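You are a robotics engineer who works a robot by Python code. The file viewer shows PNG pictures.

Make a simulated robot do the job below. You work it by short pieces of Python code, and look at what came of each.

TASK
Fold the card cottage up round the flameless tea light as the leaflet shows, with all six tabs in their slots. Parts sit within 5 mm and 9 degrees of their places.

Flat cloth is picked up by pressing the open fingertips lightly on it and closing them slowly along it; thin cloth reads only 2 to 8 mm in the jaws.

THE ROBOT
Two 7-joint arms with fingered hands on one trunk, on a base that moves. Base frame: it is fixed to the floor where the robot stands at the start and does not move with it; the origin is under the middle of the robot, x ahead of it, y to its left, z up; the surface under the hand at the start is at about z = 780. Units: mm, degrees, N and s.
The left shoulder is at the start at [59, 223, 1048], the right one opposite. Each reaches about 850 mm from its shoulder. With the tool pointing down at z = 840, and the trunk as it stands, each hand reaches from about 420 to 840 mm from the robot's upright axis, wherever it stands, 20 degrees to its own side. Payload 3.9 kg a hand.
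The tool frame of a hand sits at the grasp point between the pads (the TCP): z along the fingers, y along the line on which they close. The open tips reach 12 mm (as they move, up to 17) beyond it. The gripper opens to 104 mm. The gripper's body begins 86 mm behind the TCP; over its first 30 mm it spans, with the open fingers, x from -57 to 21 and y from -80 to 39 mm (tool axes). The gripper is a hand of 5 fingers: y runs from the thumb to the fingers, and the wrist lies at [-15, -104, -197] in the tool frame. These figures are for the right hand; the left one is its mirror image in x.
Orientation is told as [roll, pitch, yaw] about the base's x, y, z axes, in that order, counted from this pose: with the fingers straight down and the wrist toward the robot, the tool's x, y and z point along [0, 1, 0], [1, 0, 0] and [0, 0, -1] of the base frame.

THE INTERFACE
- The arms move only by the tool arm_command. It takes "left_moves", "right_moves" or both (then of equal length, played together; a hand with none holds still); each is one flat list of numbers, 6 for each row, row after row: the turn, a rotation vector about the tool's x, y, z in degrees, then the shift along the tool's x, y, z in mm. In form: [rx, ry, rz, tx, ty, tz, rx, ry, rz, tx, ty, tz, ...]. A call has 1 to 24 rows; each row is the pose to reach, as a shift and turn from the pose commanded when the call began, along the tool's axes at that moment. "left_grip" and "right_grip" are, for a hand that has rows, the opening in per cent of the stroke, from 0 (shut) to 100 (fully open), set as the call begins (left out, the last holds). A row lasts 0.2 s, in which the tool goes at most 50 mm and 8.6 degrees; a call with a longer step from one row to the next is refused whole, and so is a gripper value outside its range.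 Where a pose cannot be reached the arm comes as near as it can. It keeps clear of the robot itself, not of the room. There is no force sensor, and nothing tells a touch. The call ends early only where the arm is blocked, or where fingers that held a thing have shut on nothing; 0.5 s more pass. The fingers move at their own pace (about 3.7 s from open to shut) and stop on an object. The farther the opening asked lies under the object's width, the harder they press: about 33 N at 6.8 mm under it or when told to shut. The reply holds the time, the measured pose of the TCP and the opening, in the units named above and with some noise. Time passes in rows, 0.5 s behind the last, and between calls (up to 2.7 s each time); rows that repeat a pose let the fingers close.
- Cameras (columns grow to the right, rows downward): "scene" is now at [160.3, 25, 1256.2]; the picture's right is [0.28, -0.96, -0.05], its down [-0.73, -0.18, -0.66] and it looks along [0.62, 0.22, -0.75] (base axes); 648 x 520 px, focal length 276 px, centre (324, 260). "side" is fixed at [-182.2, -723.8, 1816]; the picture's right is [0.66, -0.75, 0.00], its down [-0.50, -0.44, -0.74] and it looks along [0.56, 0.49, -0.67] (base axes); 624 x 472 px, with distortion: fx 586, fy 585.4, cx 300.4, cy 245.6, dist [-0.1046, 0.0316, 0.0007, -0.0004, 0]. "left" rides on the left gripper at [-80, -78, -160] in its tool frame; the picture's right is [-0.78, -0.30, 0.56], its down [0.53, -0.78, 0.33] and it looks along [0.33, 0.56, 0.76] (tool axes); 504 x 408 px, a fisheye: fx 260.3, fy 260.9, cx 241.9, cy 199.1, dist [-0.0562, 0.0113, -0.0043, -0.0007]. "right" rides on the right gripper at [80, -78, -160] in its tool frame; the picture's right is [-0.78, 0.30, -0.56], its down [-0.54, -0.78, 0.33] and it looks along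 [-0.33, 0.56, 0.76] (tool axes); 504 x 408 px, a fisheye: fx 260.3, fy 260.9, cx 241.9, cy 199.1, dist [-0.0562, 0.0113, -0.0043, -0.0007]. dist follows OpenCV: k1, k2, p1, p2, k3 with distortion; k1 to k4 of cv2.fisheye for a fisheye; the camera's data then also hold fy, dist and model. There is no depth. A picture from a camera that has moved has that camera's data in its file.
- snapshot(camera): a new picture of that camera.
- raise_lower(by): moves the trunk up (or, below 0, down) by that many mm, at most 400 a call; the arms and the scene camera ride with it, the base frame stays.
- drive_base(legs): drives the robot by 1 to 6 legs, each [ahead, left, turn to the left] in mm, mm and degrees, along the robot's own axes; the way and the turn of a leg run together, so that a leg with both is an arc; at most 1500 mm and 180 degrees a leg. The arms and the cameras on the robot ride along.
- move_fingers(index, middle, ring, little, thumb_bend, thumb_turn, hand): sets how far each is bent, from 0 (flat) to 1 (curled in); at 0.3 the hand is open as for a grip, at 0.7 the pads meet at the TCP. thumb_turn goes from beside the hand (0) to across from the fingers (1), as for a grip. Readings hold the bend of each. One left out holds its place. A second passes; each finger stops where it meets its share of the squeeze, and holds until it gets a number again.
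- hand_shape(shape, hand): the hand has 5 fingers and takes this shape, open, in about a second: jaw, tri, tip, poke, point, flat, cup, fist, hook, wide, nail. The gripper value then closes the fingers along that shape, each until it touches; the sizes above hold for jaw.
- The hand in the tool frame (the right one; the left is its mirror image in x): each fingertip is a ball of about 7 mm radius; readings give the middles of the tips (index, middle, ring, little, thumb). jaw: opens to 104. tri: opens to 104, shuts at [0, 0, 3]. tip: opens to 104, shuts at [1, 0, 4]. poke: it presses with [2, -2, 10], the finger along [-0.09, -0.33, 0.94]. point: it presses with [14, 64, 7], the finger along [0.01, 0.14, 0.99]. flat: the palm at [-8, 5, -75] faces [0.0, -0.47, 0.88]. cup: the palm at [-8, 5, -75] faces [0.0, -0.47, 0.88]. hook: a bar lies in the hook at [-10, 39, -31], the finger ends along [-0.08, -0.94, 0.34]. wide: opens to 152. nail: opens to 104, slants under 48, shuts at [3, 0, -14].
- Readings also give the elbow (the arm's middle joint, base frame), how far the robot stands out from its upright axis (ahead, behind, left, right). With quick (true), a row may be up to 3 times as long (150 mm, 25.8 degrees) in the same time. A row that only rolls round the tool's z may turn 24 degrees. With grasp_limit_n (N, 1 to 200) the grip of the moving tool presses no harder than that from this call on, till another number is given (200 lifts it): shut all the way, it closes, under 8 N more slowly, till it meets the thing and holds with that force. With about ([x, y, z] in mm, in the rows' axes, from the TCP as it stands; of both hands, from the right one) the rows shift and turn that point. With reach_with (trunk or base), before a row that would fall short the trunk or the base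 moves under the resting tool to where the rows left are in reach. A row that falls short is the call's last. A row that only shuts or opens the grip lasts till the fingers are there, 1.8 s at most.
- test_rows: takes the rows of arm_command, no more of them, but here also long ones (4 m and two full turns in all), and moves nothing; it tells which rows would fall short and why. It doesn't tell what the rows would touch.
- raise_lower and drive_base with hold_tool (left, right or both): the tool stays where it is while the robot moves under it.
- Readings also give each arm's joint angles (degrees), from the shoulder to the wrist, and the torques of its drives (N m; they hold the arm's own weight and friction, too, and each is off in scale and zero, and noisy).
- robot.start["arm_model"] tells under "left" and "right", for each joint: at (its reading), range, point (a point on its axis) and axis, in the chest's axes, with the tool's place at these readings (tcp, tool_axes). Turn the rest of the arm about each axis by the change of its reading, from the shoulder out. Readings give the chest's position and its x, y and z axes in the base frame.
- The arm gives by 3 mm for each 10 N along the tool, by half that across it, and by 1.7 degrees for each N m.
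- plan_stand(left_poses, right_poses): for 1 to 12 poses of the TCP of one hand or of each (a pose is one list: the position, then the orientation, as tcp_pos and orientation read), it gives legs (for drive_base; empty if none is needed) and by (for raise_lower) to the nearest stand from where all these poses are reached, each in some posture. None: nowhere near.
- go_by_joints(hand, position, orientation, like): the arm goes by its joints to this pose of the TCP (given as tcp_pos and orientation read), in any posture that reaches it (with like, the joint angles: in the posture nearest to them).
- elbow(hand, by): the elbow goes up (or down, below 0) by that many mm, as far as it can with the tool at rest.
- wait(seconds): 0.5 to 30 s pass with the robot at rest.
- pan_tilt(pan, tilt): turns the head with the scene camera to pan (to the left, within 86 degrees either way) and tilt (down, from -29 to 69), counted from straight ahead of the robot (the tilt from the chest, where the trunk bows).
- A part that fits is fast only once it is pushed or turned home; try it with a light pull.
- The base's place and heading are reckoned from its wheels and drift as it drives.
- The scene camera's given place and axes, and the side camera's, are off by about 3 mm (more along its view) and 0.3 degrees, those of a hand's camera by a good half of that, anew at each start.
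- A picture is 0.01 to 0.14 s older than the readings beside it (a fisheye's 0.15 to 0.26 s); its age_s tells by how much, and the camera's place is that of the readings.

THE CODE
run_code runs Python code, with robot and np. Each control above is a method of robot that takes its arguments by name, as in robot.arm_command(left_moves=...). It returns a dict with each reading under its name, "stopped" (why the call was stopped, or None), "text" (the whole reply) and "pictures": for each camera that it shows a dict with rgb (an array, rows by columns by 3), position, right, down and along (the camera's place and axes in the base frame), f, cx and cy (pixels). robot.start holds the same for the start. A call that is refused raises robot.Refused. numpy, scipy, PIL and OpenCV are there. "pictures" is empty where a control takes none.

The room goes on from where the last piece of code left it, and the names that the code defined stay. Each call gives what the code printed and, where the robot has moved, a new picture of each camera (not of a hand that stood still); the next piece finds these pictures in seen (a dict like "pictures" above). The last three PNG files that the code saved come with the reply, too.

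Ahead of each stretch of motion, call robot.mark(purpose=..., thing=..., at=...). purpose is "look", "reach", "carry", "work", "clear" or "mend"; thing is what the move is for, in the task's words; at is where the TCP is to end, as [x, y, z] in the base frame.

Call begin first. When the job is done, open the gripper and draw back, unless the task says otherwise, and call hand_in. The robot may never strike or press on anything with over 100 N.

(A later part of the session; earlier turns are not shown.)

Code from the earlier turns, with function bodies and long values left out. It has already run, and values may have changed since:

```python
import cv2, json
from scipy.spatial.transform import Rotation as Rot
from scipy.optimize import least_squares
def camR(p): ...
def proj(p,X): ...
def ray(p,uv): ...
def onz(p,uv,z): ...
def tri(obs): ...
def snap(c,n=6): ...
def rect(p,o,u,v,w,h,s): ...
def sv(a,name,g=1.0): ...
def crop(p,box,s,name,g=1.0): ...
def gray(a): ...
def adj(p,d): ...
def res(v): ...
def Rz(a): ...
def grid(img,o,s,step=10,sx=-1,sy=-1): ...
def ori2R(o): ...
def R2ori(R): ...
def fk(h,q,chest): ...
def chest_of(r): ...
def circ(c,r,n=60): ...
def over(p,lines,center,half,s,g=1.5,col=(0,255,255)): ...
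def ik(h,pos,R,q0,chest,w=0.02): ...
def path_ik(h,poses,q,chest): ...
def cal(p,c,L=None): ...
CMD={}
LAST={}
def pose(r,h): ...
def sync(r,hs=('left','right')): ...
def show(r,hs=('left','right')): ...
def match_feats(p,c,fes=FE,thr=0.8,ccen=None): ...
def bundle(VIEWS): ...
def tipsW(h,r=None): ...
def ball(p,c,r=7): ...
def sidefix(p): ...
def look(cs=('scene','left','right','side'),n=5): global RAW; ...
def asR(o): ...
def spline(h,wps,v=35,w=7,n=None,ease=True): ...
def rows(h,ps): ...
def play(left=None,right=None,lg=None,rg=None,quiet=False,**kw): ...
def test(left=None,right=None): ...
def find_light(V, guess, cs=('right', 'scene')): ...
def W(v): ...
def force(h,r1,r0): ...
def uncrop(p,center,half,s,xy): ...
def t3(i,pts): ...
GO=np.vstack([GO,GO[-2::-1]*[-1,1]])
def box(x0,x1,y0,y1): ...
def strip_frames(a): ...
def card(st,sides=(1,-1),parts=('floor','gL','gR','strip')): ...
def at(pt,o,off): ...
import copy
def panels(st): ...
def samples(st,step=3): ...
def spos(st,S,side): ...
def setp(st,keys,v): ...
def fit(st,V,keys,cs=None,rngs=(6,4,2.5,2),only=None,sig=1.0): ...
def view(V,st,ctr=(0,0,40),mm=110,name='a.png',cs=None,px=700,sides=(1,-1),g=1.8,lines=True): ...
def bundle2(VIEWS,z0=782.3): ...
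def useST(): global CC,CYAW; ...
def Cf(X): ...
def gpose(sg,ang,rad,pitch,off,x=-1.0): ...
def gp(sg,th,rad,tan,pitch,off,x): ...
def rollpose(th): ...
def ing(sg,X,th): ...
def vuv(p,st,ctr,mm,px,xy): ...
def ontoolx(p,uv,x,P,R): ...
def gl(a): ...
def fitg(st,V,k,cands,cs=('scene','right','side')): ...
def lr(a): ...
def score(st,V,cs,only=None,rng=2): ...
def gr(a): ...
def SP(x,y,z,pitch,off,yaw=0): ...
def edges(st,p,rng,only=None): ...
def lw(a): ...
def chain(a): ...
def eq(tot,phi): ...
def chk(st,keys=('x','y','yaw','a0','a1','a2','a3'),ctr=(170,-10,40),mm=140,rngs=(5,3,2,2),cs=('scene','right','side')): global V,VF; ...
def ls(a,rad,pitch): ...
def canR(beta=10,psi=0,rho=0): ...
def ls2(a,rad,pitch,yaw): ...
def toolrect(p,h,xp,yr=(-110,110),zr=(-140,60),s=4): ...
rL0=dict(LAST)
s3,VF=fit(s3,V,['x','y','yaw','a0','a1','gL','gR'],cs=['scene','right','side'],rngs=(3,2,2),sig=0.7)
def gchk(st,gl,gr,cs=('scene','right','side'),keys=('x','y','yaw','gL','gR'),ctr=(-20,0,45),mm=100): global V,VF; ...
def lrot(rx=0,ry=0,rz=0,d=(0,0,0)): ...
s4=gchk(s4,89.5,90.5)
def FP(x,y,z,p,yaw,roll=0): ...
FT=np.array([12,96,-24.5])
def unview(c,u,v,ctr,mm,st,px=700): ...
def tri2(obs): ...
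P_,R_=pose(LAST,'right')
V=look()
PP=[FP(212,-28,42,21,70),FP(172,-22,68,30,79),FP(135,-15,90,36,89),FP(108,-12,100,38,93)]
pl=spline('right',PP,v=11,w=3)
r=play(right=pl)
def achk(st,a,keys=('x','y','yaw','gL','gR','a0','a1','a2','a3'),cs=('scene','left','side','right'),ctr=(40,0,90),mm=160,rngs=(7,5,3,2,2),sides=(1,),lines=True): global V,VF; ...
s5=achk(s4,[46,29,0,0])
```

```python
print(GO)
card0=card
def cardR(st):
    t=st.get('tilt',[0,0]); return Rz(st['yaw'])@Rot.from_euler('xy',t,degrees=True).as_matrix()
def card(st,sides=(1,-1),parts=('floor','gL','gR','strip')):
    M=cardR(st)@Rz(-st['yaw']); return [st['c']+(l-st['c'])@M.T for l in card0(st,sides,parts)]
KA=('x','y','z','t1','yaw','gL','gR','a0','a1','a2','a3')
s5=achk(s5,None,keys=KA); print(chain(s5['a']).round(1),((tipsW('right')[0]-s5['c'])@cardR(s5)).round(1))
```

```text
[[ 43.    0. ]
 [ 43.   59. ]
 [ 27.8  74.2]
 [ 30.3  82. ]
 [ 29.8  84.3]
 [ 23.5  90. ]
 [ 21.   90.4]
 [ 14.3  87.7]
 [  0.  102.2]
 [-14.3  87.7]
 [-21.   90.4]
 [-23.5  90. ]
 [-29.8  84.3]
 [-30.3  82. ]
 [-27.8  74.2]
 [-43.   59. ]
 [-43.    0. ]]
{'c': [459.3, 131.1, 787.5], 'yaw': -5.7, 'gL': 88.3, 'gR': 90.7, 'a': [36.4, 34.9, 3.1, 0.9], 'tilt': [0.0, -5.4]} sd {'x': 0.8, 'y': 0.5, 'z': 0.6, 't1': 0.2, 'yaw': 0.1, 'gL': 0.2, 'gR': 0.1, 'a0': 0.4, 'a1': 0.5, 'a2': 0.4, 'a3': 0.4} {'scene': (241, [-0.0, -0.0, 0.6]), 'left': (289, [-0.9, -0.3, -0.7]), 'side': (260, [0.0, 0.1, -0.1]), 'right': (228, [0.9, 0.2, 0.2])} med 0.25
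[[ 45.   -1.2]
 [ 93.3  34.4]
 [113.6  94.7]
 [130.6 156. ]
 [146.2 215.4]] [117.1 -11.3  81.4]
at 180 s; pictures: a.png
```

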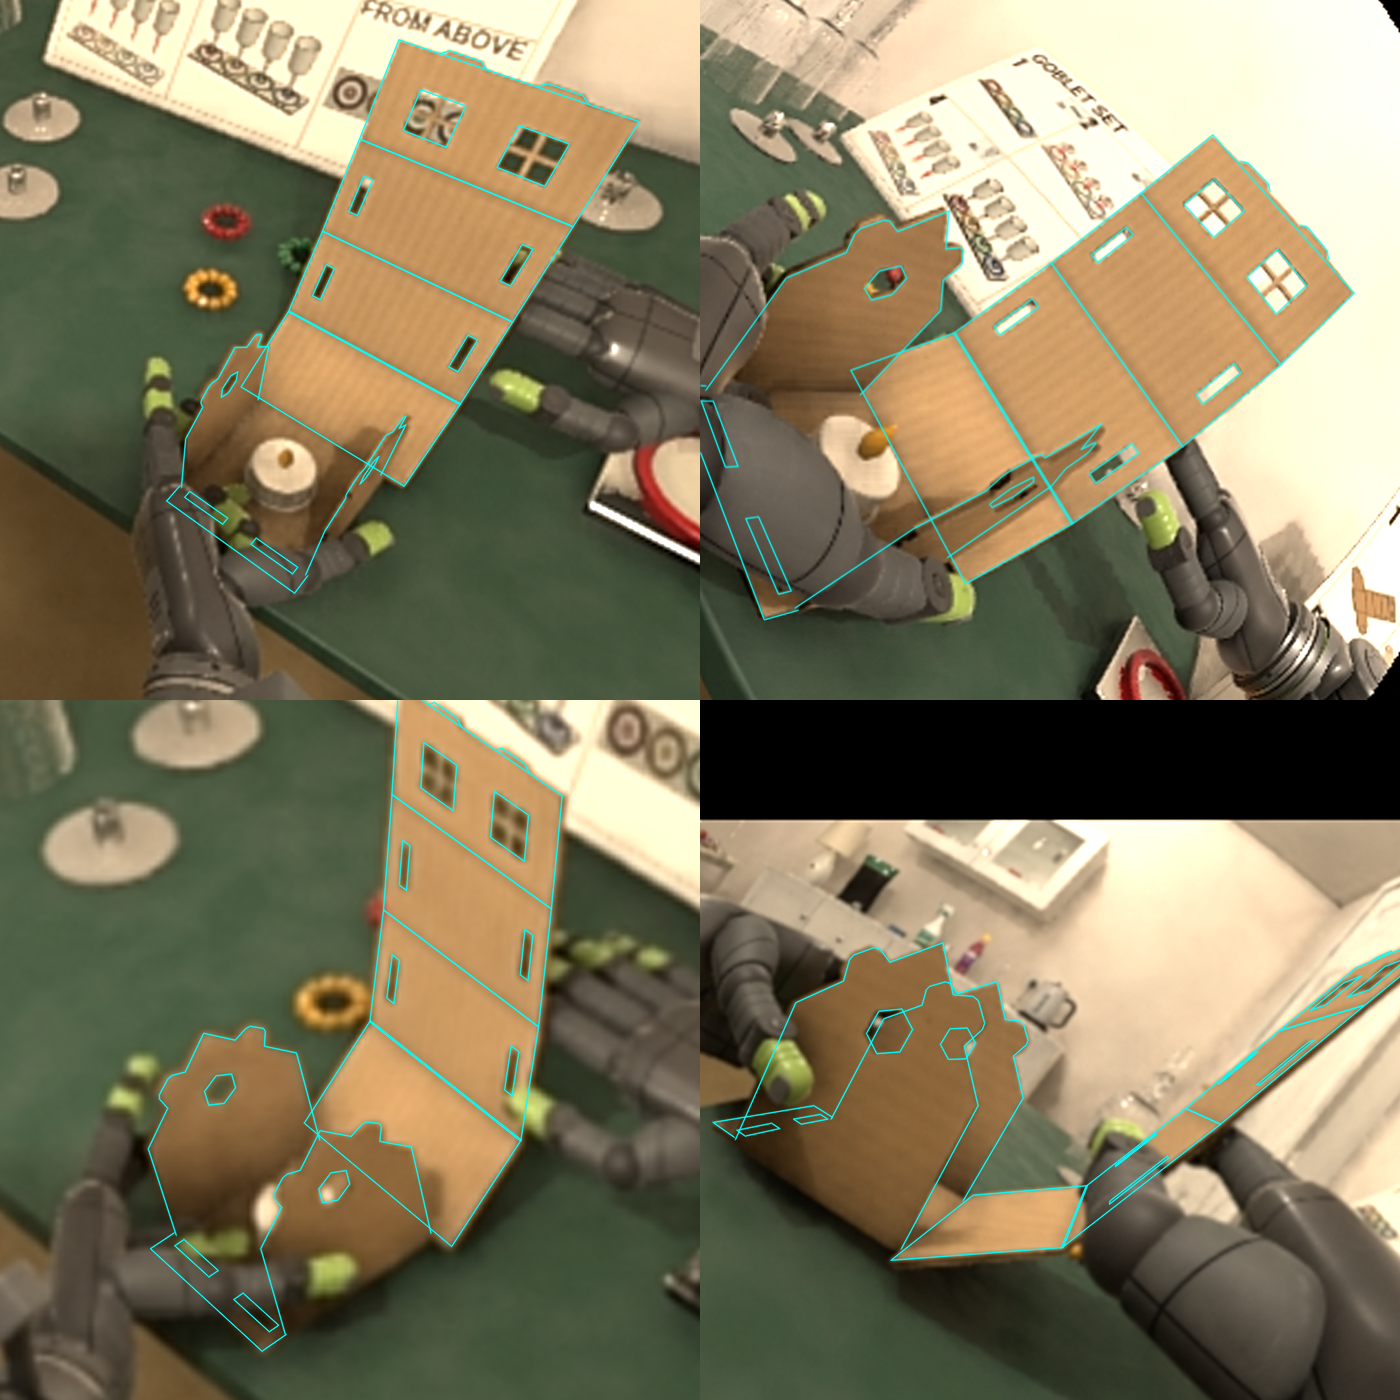

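```python
PP=[FP(80,-11,99.5,35,94),FP(50,-10,97,30,95)]
pl=spline('right',PP,v=7,w=3); print(len(pl))
robot.mark(purpose='work',thing='card cottage: back wall',at=pl[-1][0].round().tolist())
r=play(right=pl); show(r,['left']); print(force('left',LAST,rL0))
s=copy.deepcopy(s5); s['tilt']=[0,-2]; s['c'][2]=784.4
s6=achk(s,[76,36,4,1],keys=KA,ctr=(10,0,90),mm=140); print(chain(s6['a']).round(1),((tipsW('right')[0]-s6['c'])@cardR(s6)).round(1))
```

```text
9
t 182.1 stopped None
right [526.3, 46.4, 810.1] [0.2, -30.2, 94.5] open 54.3 q [65.9, 61.7, -66.7, 100.3, 132.1, -39.6, -67.3] 
   tips [[8.8, 97.5, -26.2], [-10.7, 106.1, -18.9], [-32.1, 97.8, -24.7], [-53.7, 75.1, -36.0], [46.8, 42.3, -48.8]] bend [0.0, 0.0, 0.0, 0.01, 0.99, 0.03] 
   tau [11.26, 5.03, 5.03, 2.55, 0.67, 0.07, 0.11] cmd [525.8  47.6 810.2]
t 182.1 stopped None
left [443.0, 124.3, 825.5] [-82.2, -3.8, 75.3] open 136.3 q [21.6, 7.6, -64.7, 115.8, -63.1, -73.9, 146.5] 
   tips [[-12.0, 95.3, -21.9], [11.3, 62.9, 3.2], [25.5, -14.2, -53.5], [38.5, 17.5, -11.0], [-1.4, -54.4, 3.5]] bend [0.01, 0.28, 0.95, 0.65, 0.36, 0.97] 
   tau [3.42, -2.4, 0.87, 4.05, 0.1, 0.2, 0.01] cmd [442.5 123.5 823.3]
[-0.3  0.2 -5.6]
{'c': [460.1, 130.6, 783.7], 'yaw': -6.3, 'gL': 89.6, 'gR': 89.8, 'a': [78.5, 24.6, 5.7, 33.2], 'tilt': [0.0, -1.6]} sd {'x': 0.7, 'y': 0.6, 'z': 0.7, 't1': 0.3, 'yaw': 0.1, 'gL': 0.2, 'gR': 0.1, 'a0': 0.5, 'a1': 0.9, 'a2': 0.7, 'a3': 1.0} {'scene': (168, [0.7, -0.3, 2.3]), 'left': (208, [-0.2, -0.3, -1.3]), 'side': (159, [0.1, -0.0, 0.0]), 'right': (97, [-0.4, 1.2, -0.1])} med 0.41
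[[ 45.   -1.2]
 [ 57.   57.6]
 [ 42.6 119.6]
 [ 22.1 179.8]
 [-26.1 217.6]] [55.9 -8.3 96.6]
at 182 s; pictures: scene, right, side, a.png
```

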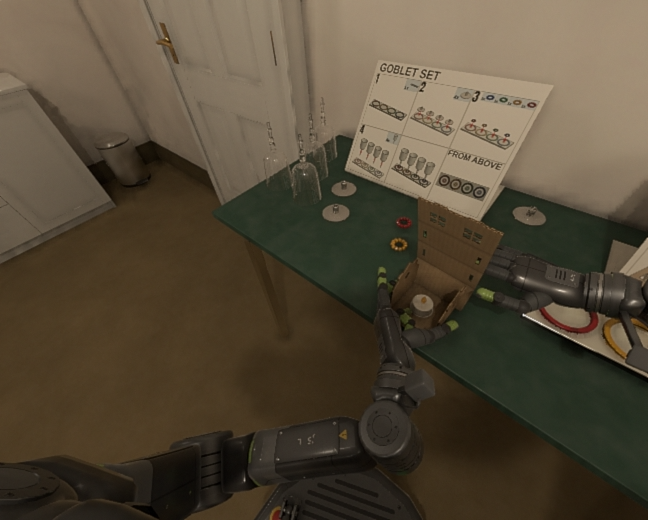

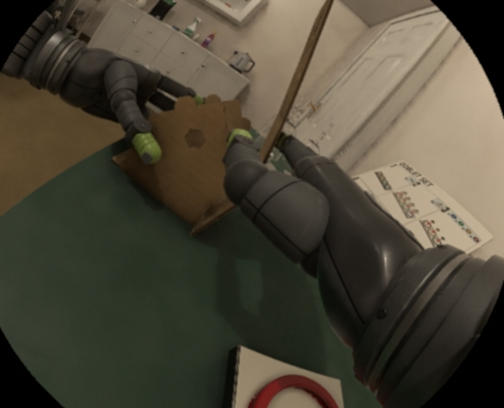

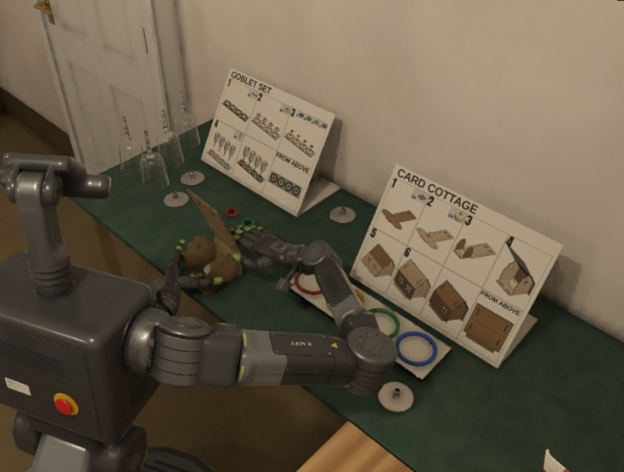

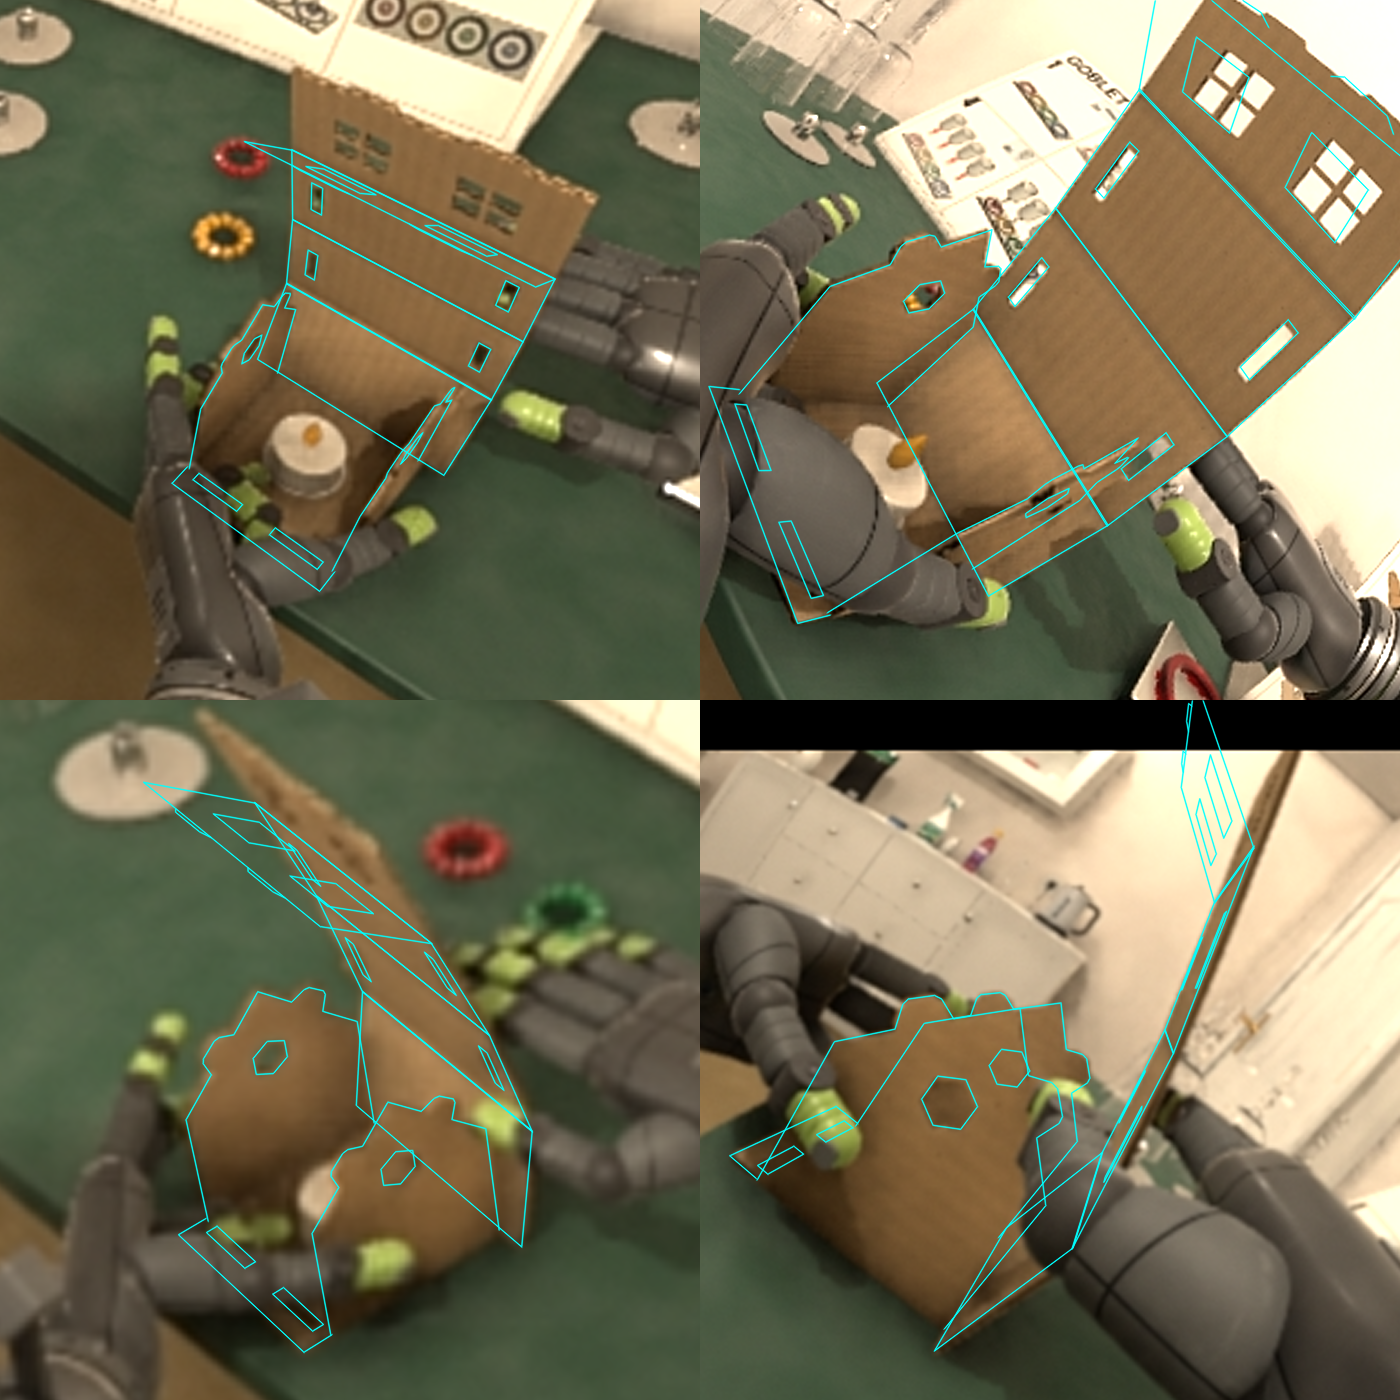

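```python
pl=spline('right',[FP(31,-9,95,27,95)],n=5)
robot.mark(purpose='work',thing='card cottage: back roof onto the rear tabs',at=pl[-1][0].round().tolist())
r=play(right=pl); show(r,['left']); print(force('left',LAST,rL0))
s=copy.deepcopy(s6); s['tilt']=[0,-0.5]; s['c'][2]=783
s7=achk(s,[89,29,5,1],keys=KA,ctr=(10,0,80),mm=110,rngs=(5,4,3,2,2)); print(chain(s7['a']).round(1),((tipsW('right')[0]-s7['c'])@cardR(s7)).round(1))
view(VF,s7,(20,0,80),85,name='b.png',lines=False)
```

```text
t 183.6 stopped None
right [507.1, 46.7, 811.6] [0.2, -27.4, 94.6] open 52.1 q [69.2, 63.7, -71.3, 105.2, 127.9, -36.9, -61.6] 
   tips [[13.0, 95.3, -23.2], [-10.7, 106.1, -18.9], [-32.1, 97.8, -24.7], [-53.7, 75.1, -36.0], [46.8, 42.3, -48.8]] bend [0.0, 0.0, 0.0, 0.01, 0.99, 0.03] 
   tau [10.07, 5.26, 5.07, 2.91, 0.56, 0.0, 0.02] cmd [507.3  47.1 812. ]
t 183.6 stopped None
left [442.6, 124.1, 826.6] [-82.2, -3.8, 75.3] open 136.3 q [21.6, 7.6, -64.7, 115.6, -63.1, -73.8, 146.8] 
   tips [[-12.0, 95.3, -21.9], [11.3, 62.9, 3.2], [25.5, -14.2, -53.5], [38.5, 17.5, -11.0], [-1.4, -54.4, 3.5]] bend [0.01, 0.28, 0.95, 0.65, 0.36, 0.97] 
   tau [3.64, -2.25, 0.91, 4.33, 0.28, 0.1, -0.07] cmd [442.5 123.5 823.3]
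[-0.3  0.3 -6. ]
{'c': [462.5, 130.8, 783.0], 'yaw': -6.8, 'gL': 89.2, 'gR': 88.9, 'a': [90.4, 29.7, 2.7, 0.8], 'tilt': [0.0, -1.6]} sd {'x': 0.7, 'y': 0.6, 'z': 0.6, 't1': 0.2, 'yaw': 0.1, 'gL': 0.2, 'gR': 0.1, 'a0': 0.6, 'a1': 1.0, 'a2': 0.6, 'a3': 0.4} {'scene': (122, [-2.5, -0.3, -0.6]), 'left': (215, [0.3, 0.4, -0.3]), 'side': (160, [1.0, -0.1, 0.6]), 'right': (133, [-0.2, 0.1, 0.3])} med 0.35
[[ 45.   -1.2]
 [ 44.6  58.8]
 [ 12.7 113.9]
 [-21.7 167.4]
 [-55.6 218.5]] [29.6 -8.3 92.4]
at 184 s; pictures: scene, right, side, a.png, b.png
```

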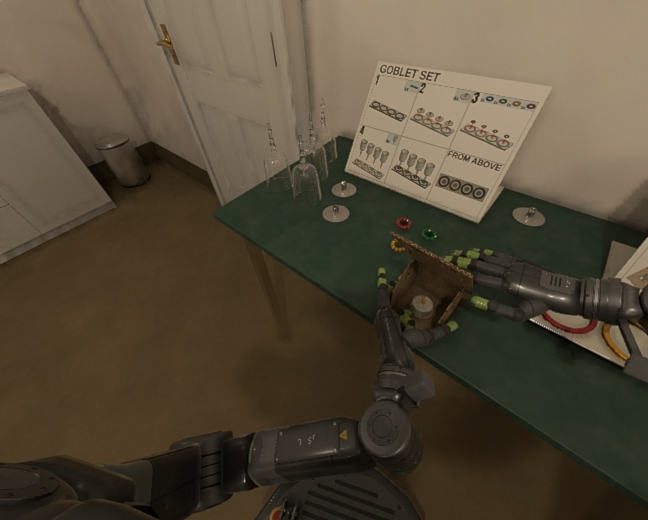

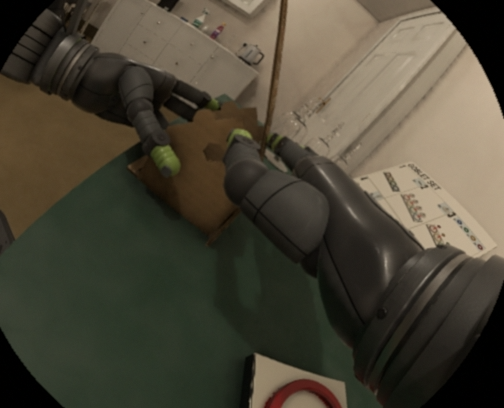

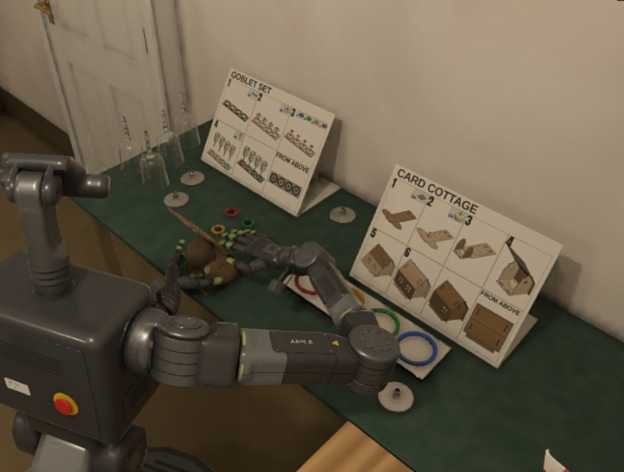

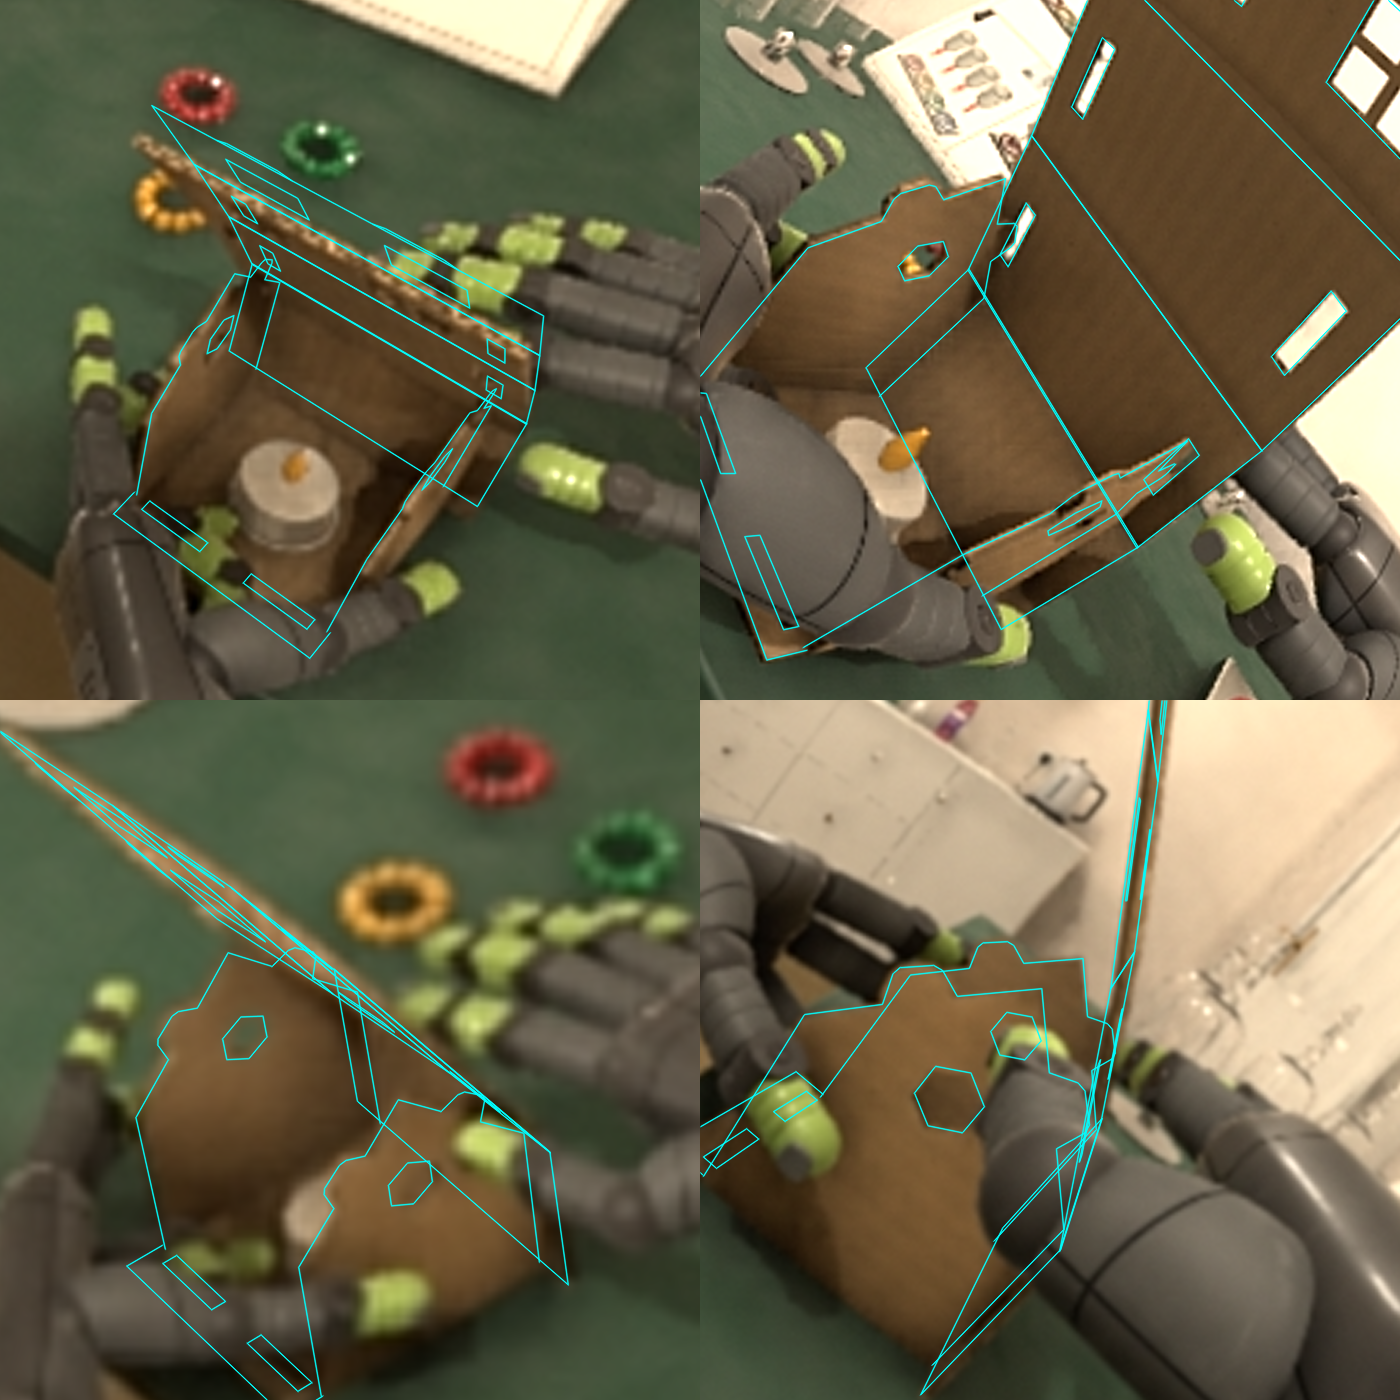

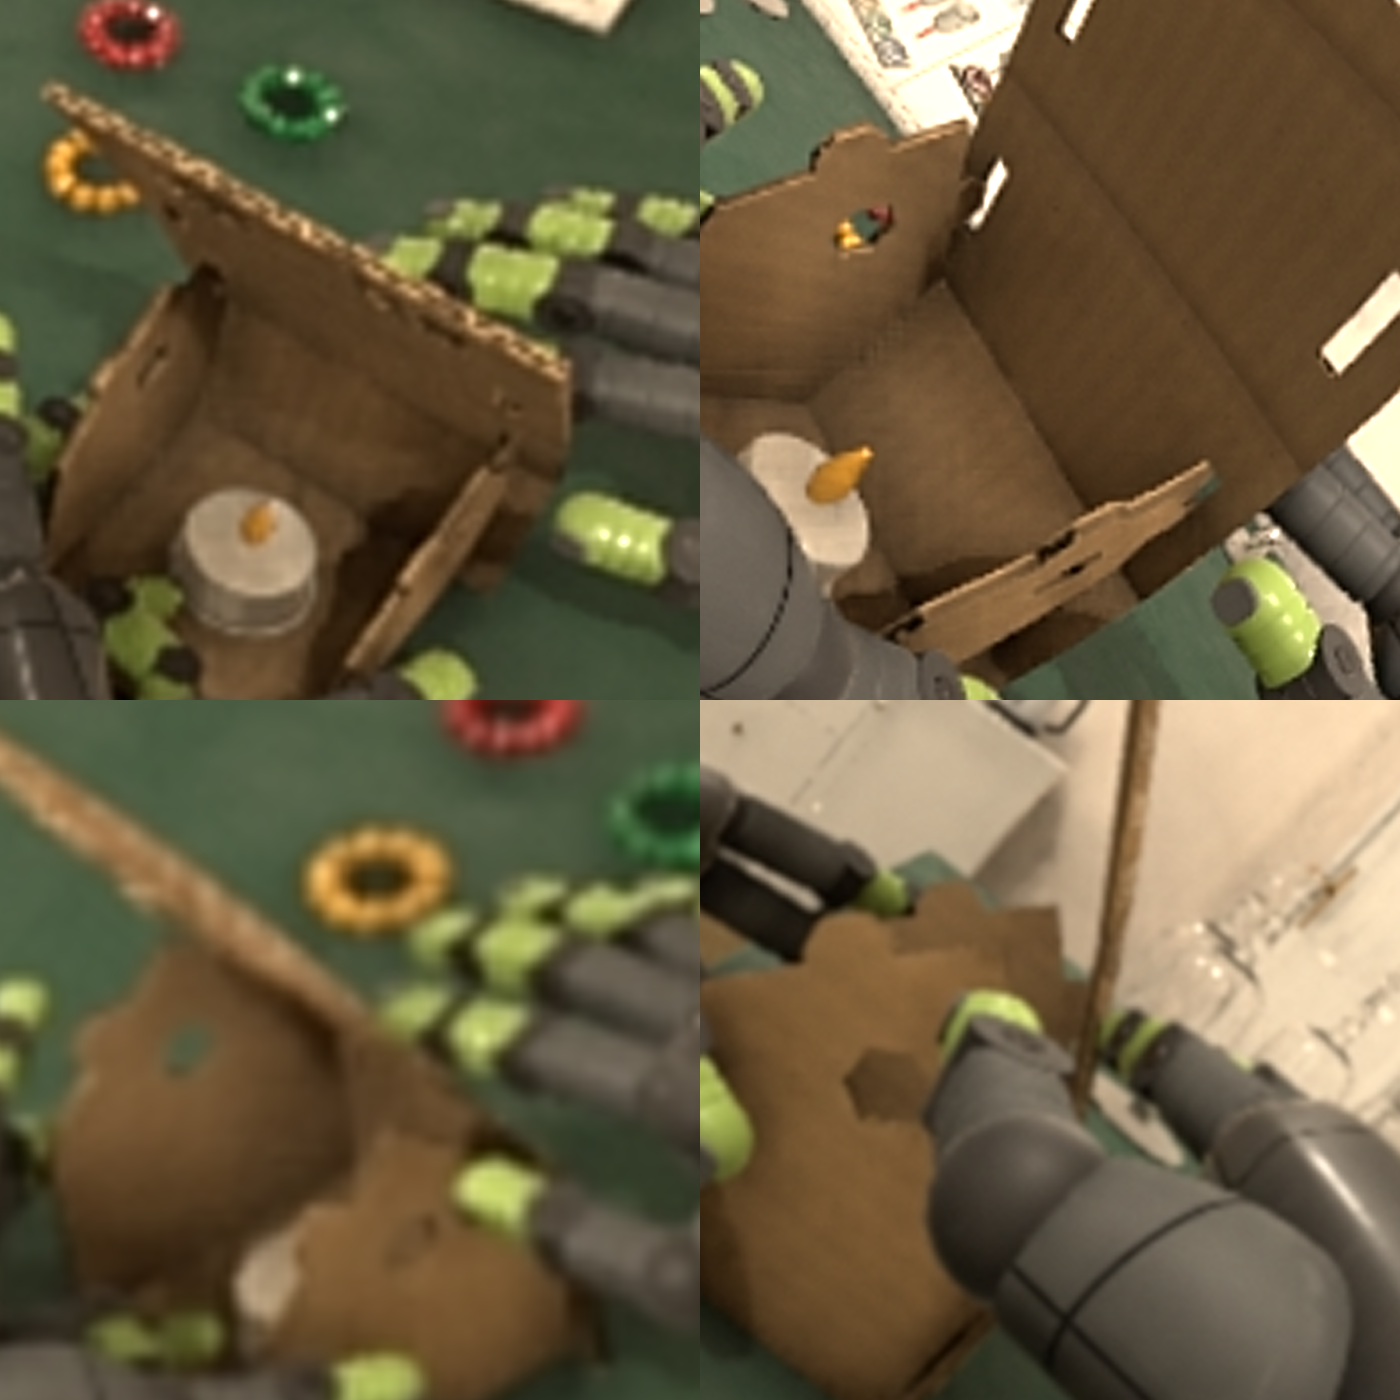

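```python
def zoomtabs(st,p,pts=((22,45,84),(22,-45,84)),mm=32,name='a.png',g=3.0):
    rowsI=[]
    for lines in (False,True):
        ims=[]
        for q in pts:
            X=st['c']+cardR(st)@np.array(q,float); hh=int(np.abs(proj(p,ball(p,X,mm))-proj(p,X)).max())
            ims.append(cv2.resize(over(p,card(st,(1,-1)) if lines else [],X,hh,350/hh,g),(700,700)))
        rowsI.append(np.hstack(ims))
    sv(np.vstack(rowsI),name)
V=look(n=8)
sl,VL=fit(s7,V,list(KA),cs=['left'],rngs=(3,2,2),sig=0.7)
sl2,_=fit(s7,V,['x','y','z','t1','yaw','gL','gR'],cs=['left','scene','side','right'],rngs=(3,2,2),sig=0.7,only=('floor','gL','gR','s0'))
zoomtabs(sl,VL['left'])
```

```text
{'c': [461.1, 130.9, 783.0], 'yaw': -6.6, 'gL': 89.1, 'gR': 88.8, 'a': [92.4, 27.3, 3.6, 1.3], 'tilt': [0.0, -0.4]} sd {'x': 1.0, 'y': 0.7, 'z': 0.8, 't1': 0.7, 'yaw': 0.1, 'gL': 0.4, 'gR': 0.1, 'a0': 1.9, 'a1': 2.8, 'a2': 1.6, 'a3': 0.7} {'left': (223, [0.0, -0.0, -0.0])} med 0.12
{'c': [460.6, 130.5, 783.0], 'yaw': -6.6, 'gL': 89.2, 'gR': 89.1, 'a': [90.4, 29.7, 2.7, 0.8], 'tilt': [0.0, -1.0]} sd {'x': 0.8, 'y': 0.6, 'z': 0.7, 't1': 0.3, 'yaw': 0.1, 'gL': 0.3, 'gR': 0.2} {'left': (117, [-0.3, 0.2, -0.5]), 'scene': (82, [-0.5, -0.5, -0.1]), 'side': (75, [0.2, -0.1, 0.1]), 'right': (33, [0.8, 0.3, 0.6])} med 0.43
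at 184 s; pictures: a.png
```

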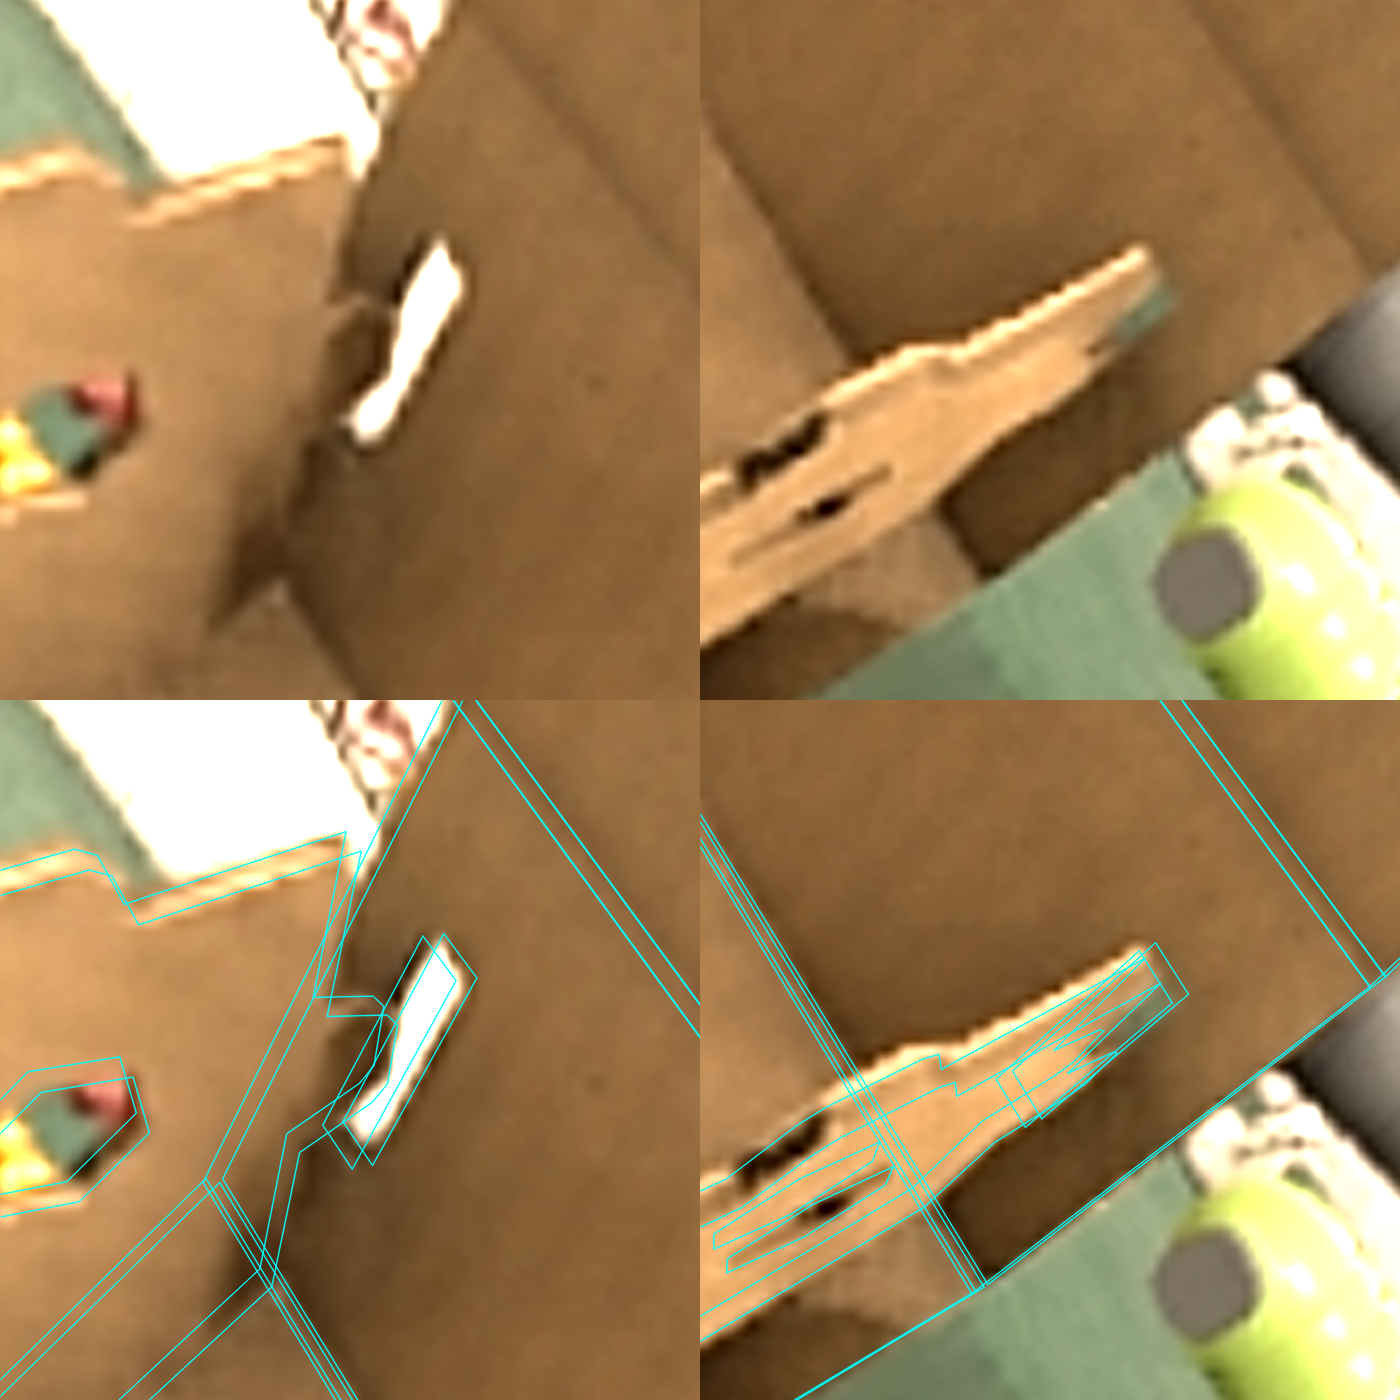

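```python
Lp=spline('left',[lrot(rx=0.55,ry=2.5,d=(0,0,-1))],n=3)
Rp=spline('right',[FP(22.5,-9,87,26,95)],n=7)
Rp=[CMD['right']]*2+Rp
robot.mark(purpose='work',thing='card cottage: back roof onto the rear tabs',at=Rp[-1][0].round().tolist())
rR0=dict(LAST)
r=play(left=Lp,right=Rp); print(force('left',LAST,rL0),force('right',LAST,rR0))
s=copy.deepcopy(sl); s['tilt']=[0,0]; s['c'][2]=782.5
s8=achk(s,[90,42,5,1],keys=KA,ctr=(10,0,80),mm=110,rngs=(7,5,3,2,2)); print(chain(s8['a']).round(1),((tipsW('right')[0]-s8['c'])@cardR(s8)).round(1))
view(VF,s8,(20,0,80),85,name='b.png',lines=False,g=2.3)
```

```text
t 185.9 stopped None
left [442.6, 122.8, 824.9] [-79.8, -4.2, 75.0] open 136.3 q [21.7, 7.2, -64.4, 116.4, -61.0, -74.7, 143.4] 
   tips [[-12.0, 95.3, -21.9], [11.3, 62.9, 3.2], [25.5, -14.2, -53.5], [39.2, 17.0, -11.0], [-1.4, -54.4, 3.5]] bend [0.01, 0.28, 0.95, 0.64, 0.36, 0.97] 
   tau [3.41, -3.5, 0.8, 4.33, 0.22, 0.39, -0.06] cmd [444.3 122.9 821.4]
right [500.8, 46.0, 807.9] [0.6, -27.1, 94.0] open 55.1 q [68.9, 64.0, -71.8, 106.5, 126.7, -35.8, -60.2] 
   tips [[9.4, 99.5, -27.7], [-10.7, 106.1, -18.9], [-32.1, 97.8, -24.7], [-53.7, 75.1, -36.0], [46.8, 42.3, -48.8]] bend [0.0, 0.0, 0.0, 0.01, 0.99, 0.03] 
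   tau [8.12, 3.15, 2.89, 4.09, 0.19, -1.02, -0.21] cmd [499.   46.8 805.3]
[ 0.3 -1.  -5.3] [-3.2  2.1 -5.4]
{'c': [454.0, 129.9, 782.4], 'yaw': -6.7, 'gL': 90.5, 'gR': 89.7, 'a': [84.8, 48.1, -1.7, 0.1], 'tilt': [0.0, -0.1]} sd {'x': 0.8, 'y': 0.7, 'z': 0.6, 't1': 0.2, 'yaw': 0.2, 'gL': 0.3, 'gR': 0.1, 'a0': 0.8, 'a1': 1.5, 'a2': 1.2, 'a3': 1.3} {'scene': (142, [0.7, -1.3, 0.9]), 'left': (168, [-3.7, 0.3, -0.2]), 'side': (92, [-0.1, 0.1, -0.3]), 'right': (38, [0.4, 0.2, -0.1])} med 0.44
[[ 45.   -1.2]
 [ 50.4  58.6]
 [  7.1 105.2]
 [-34.9 153. ]
 [-75.3 199.1]] [33.4 -4.9 95.5]
at 186 s; pictures: scene, right, side, a.png, b.png
```

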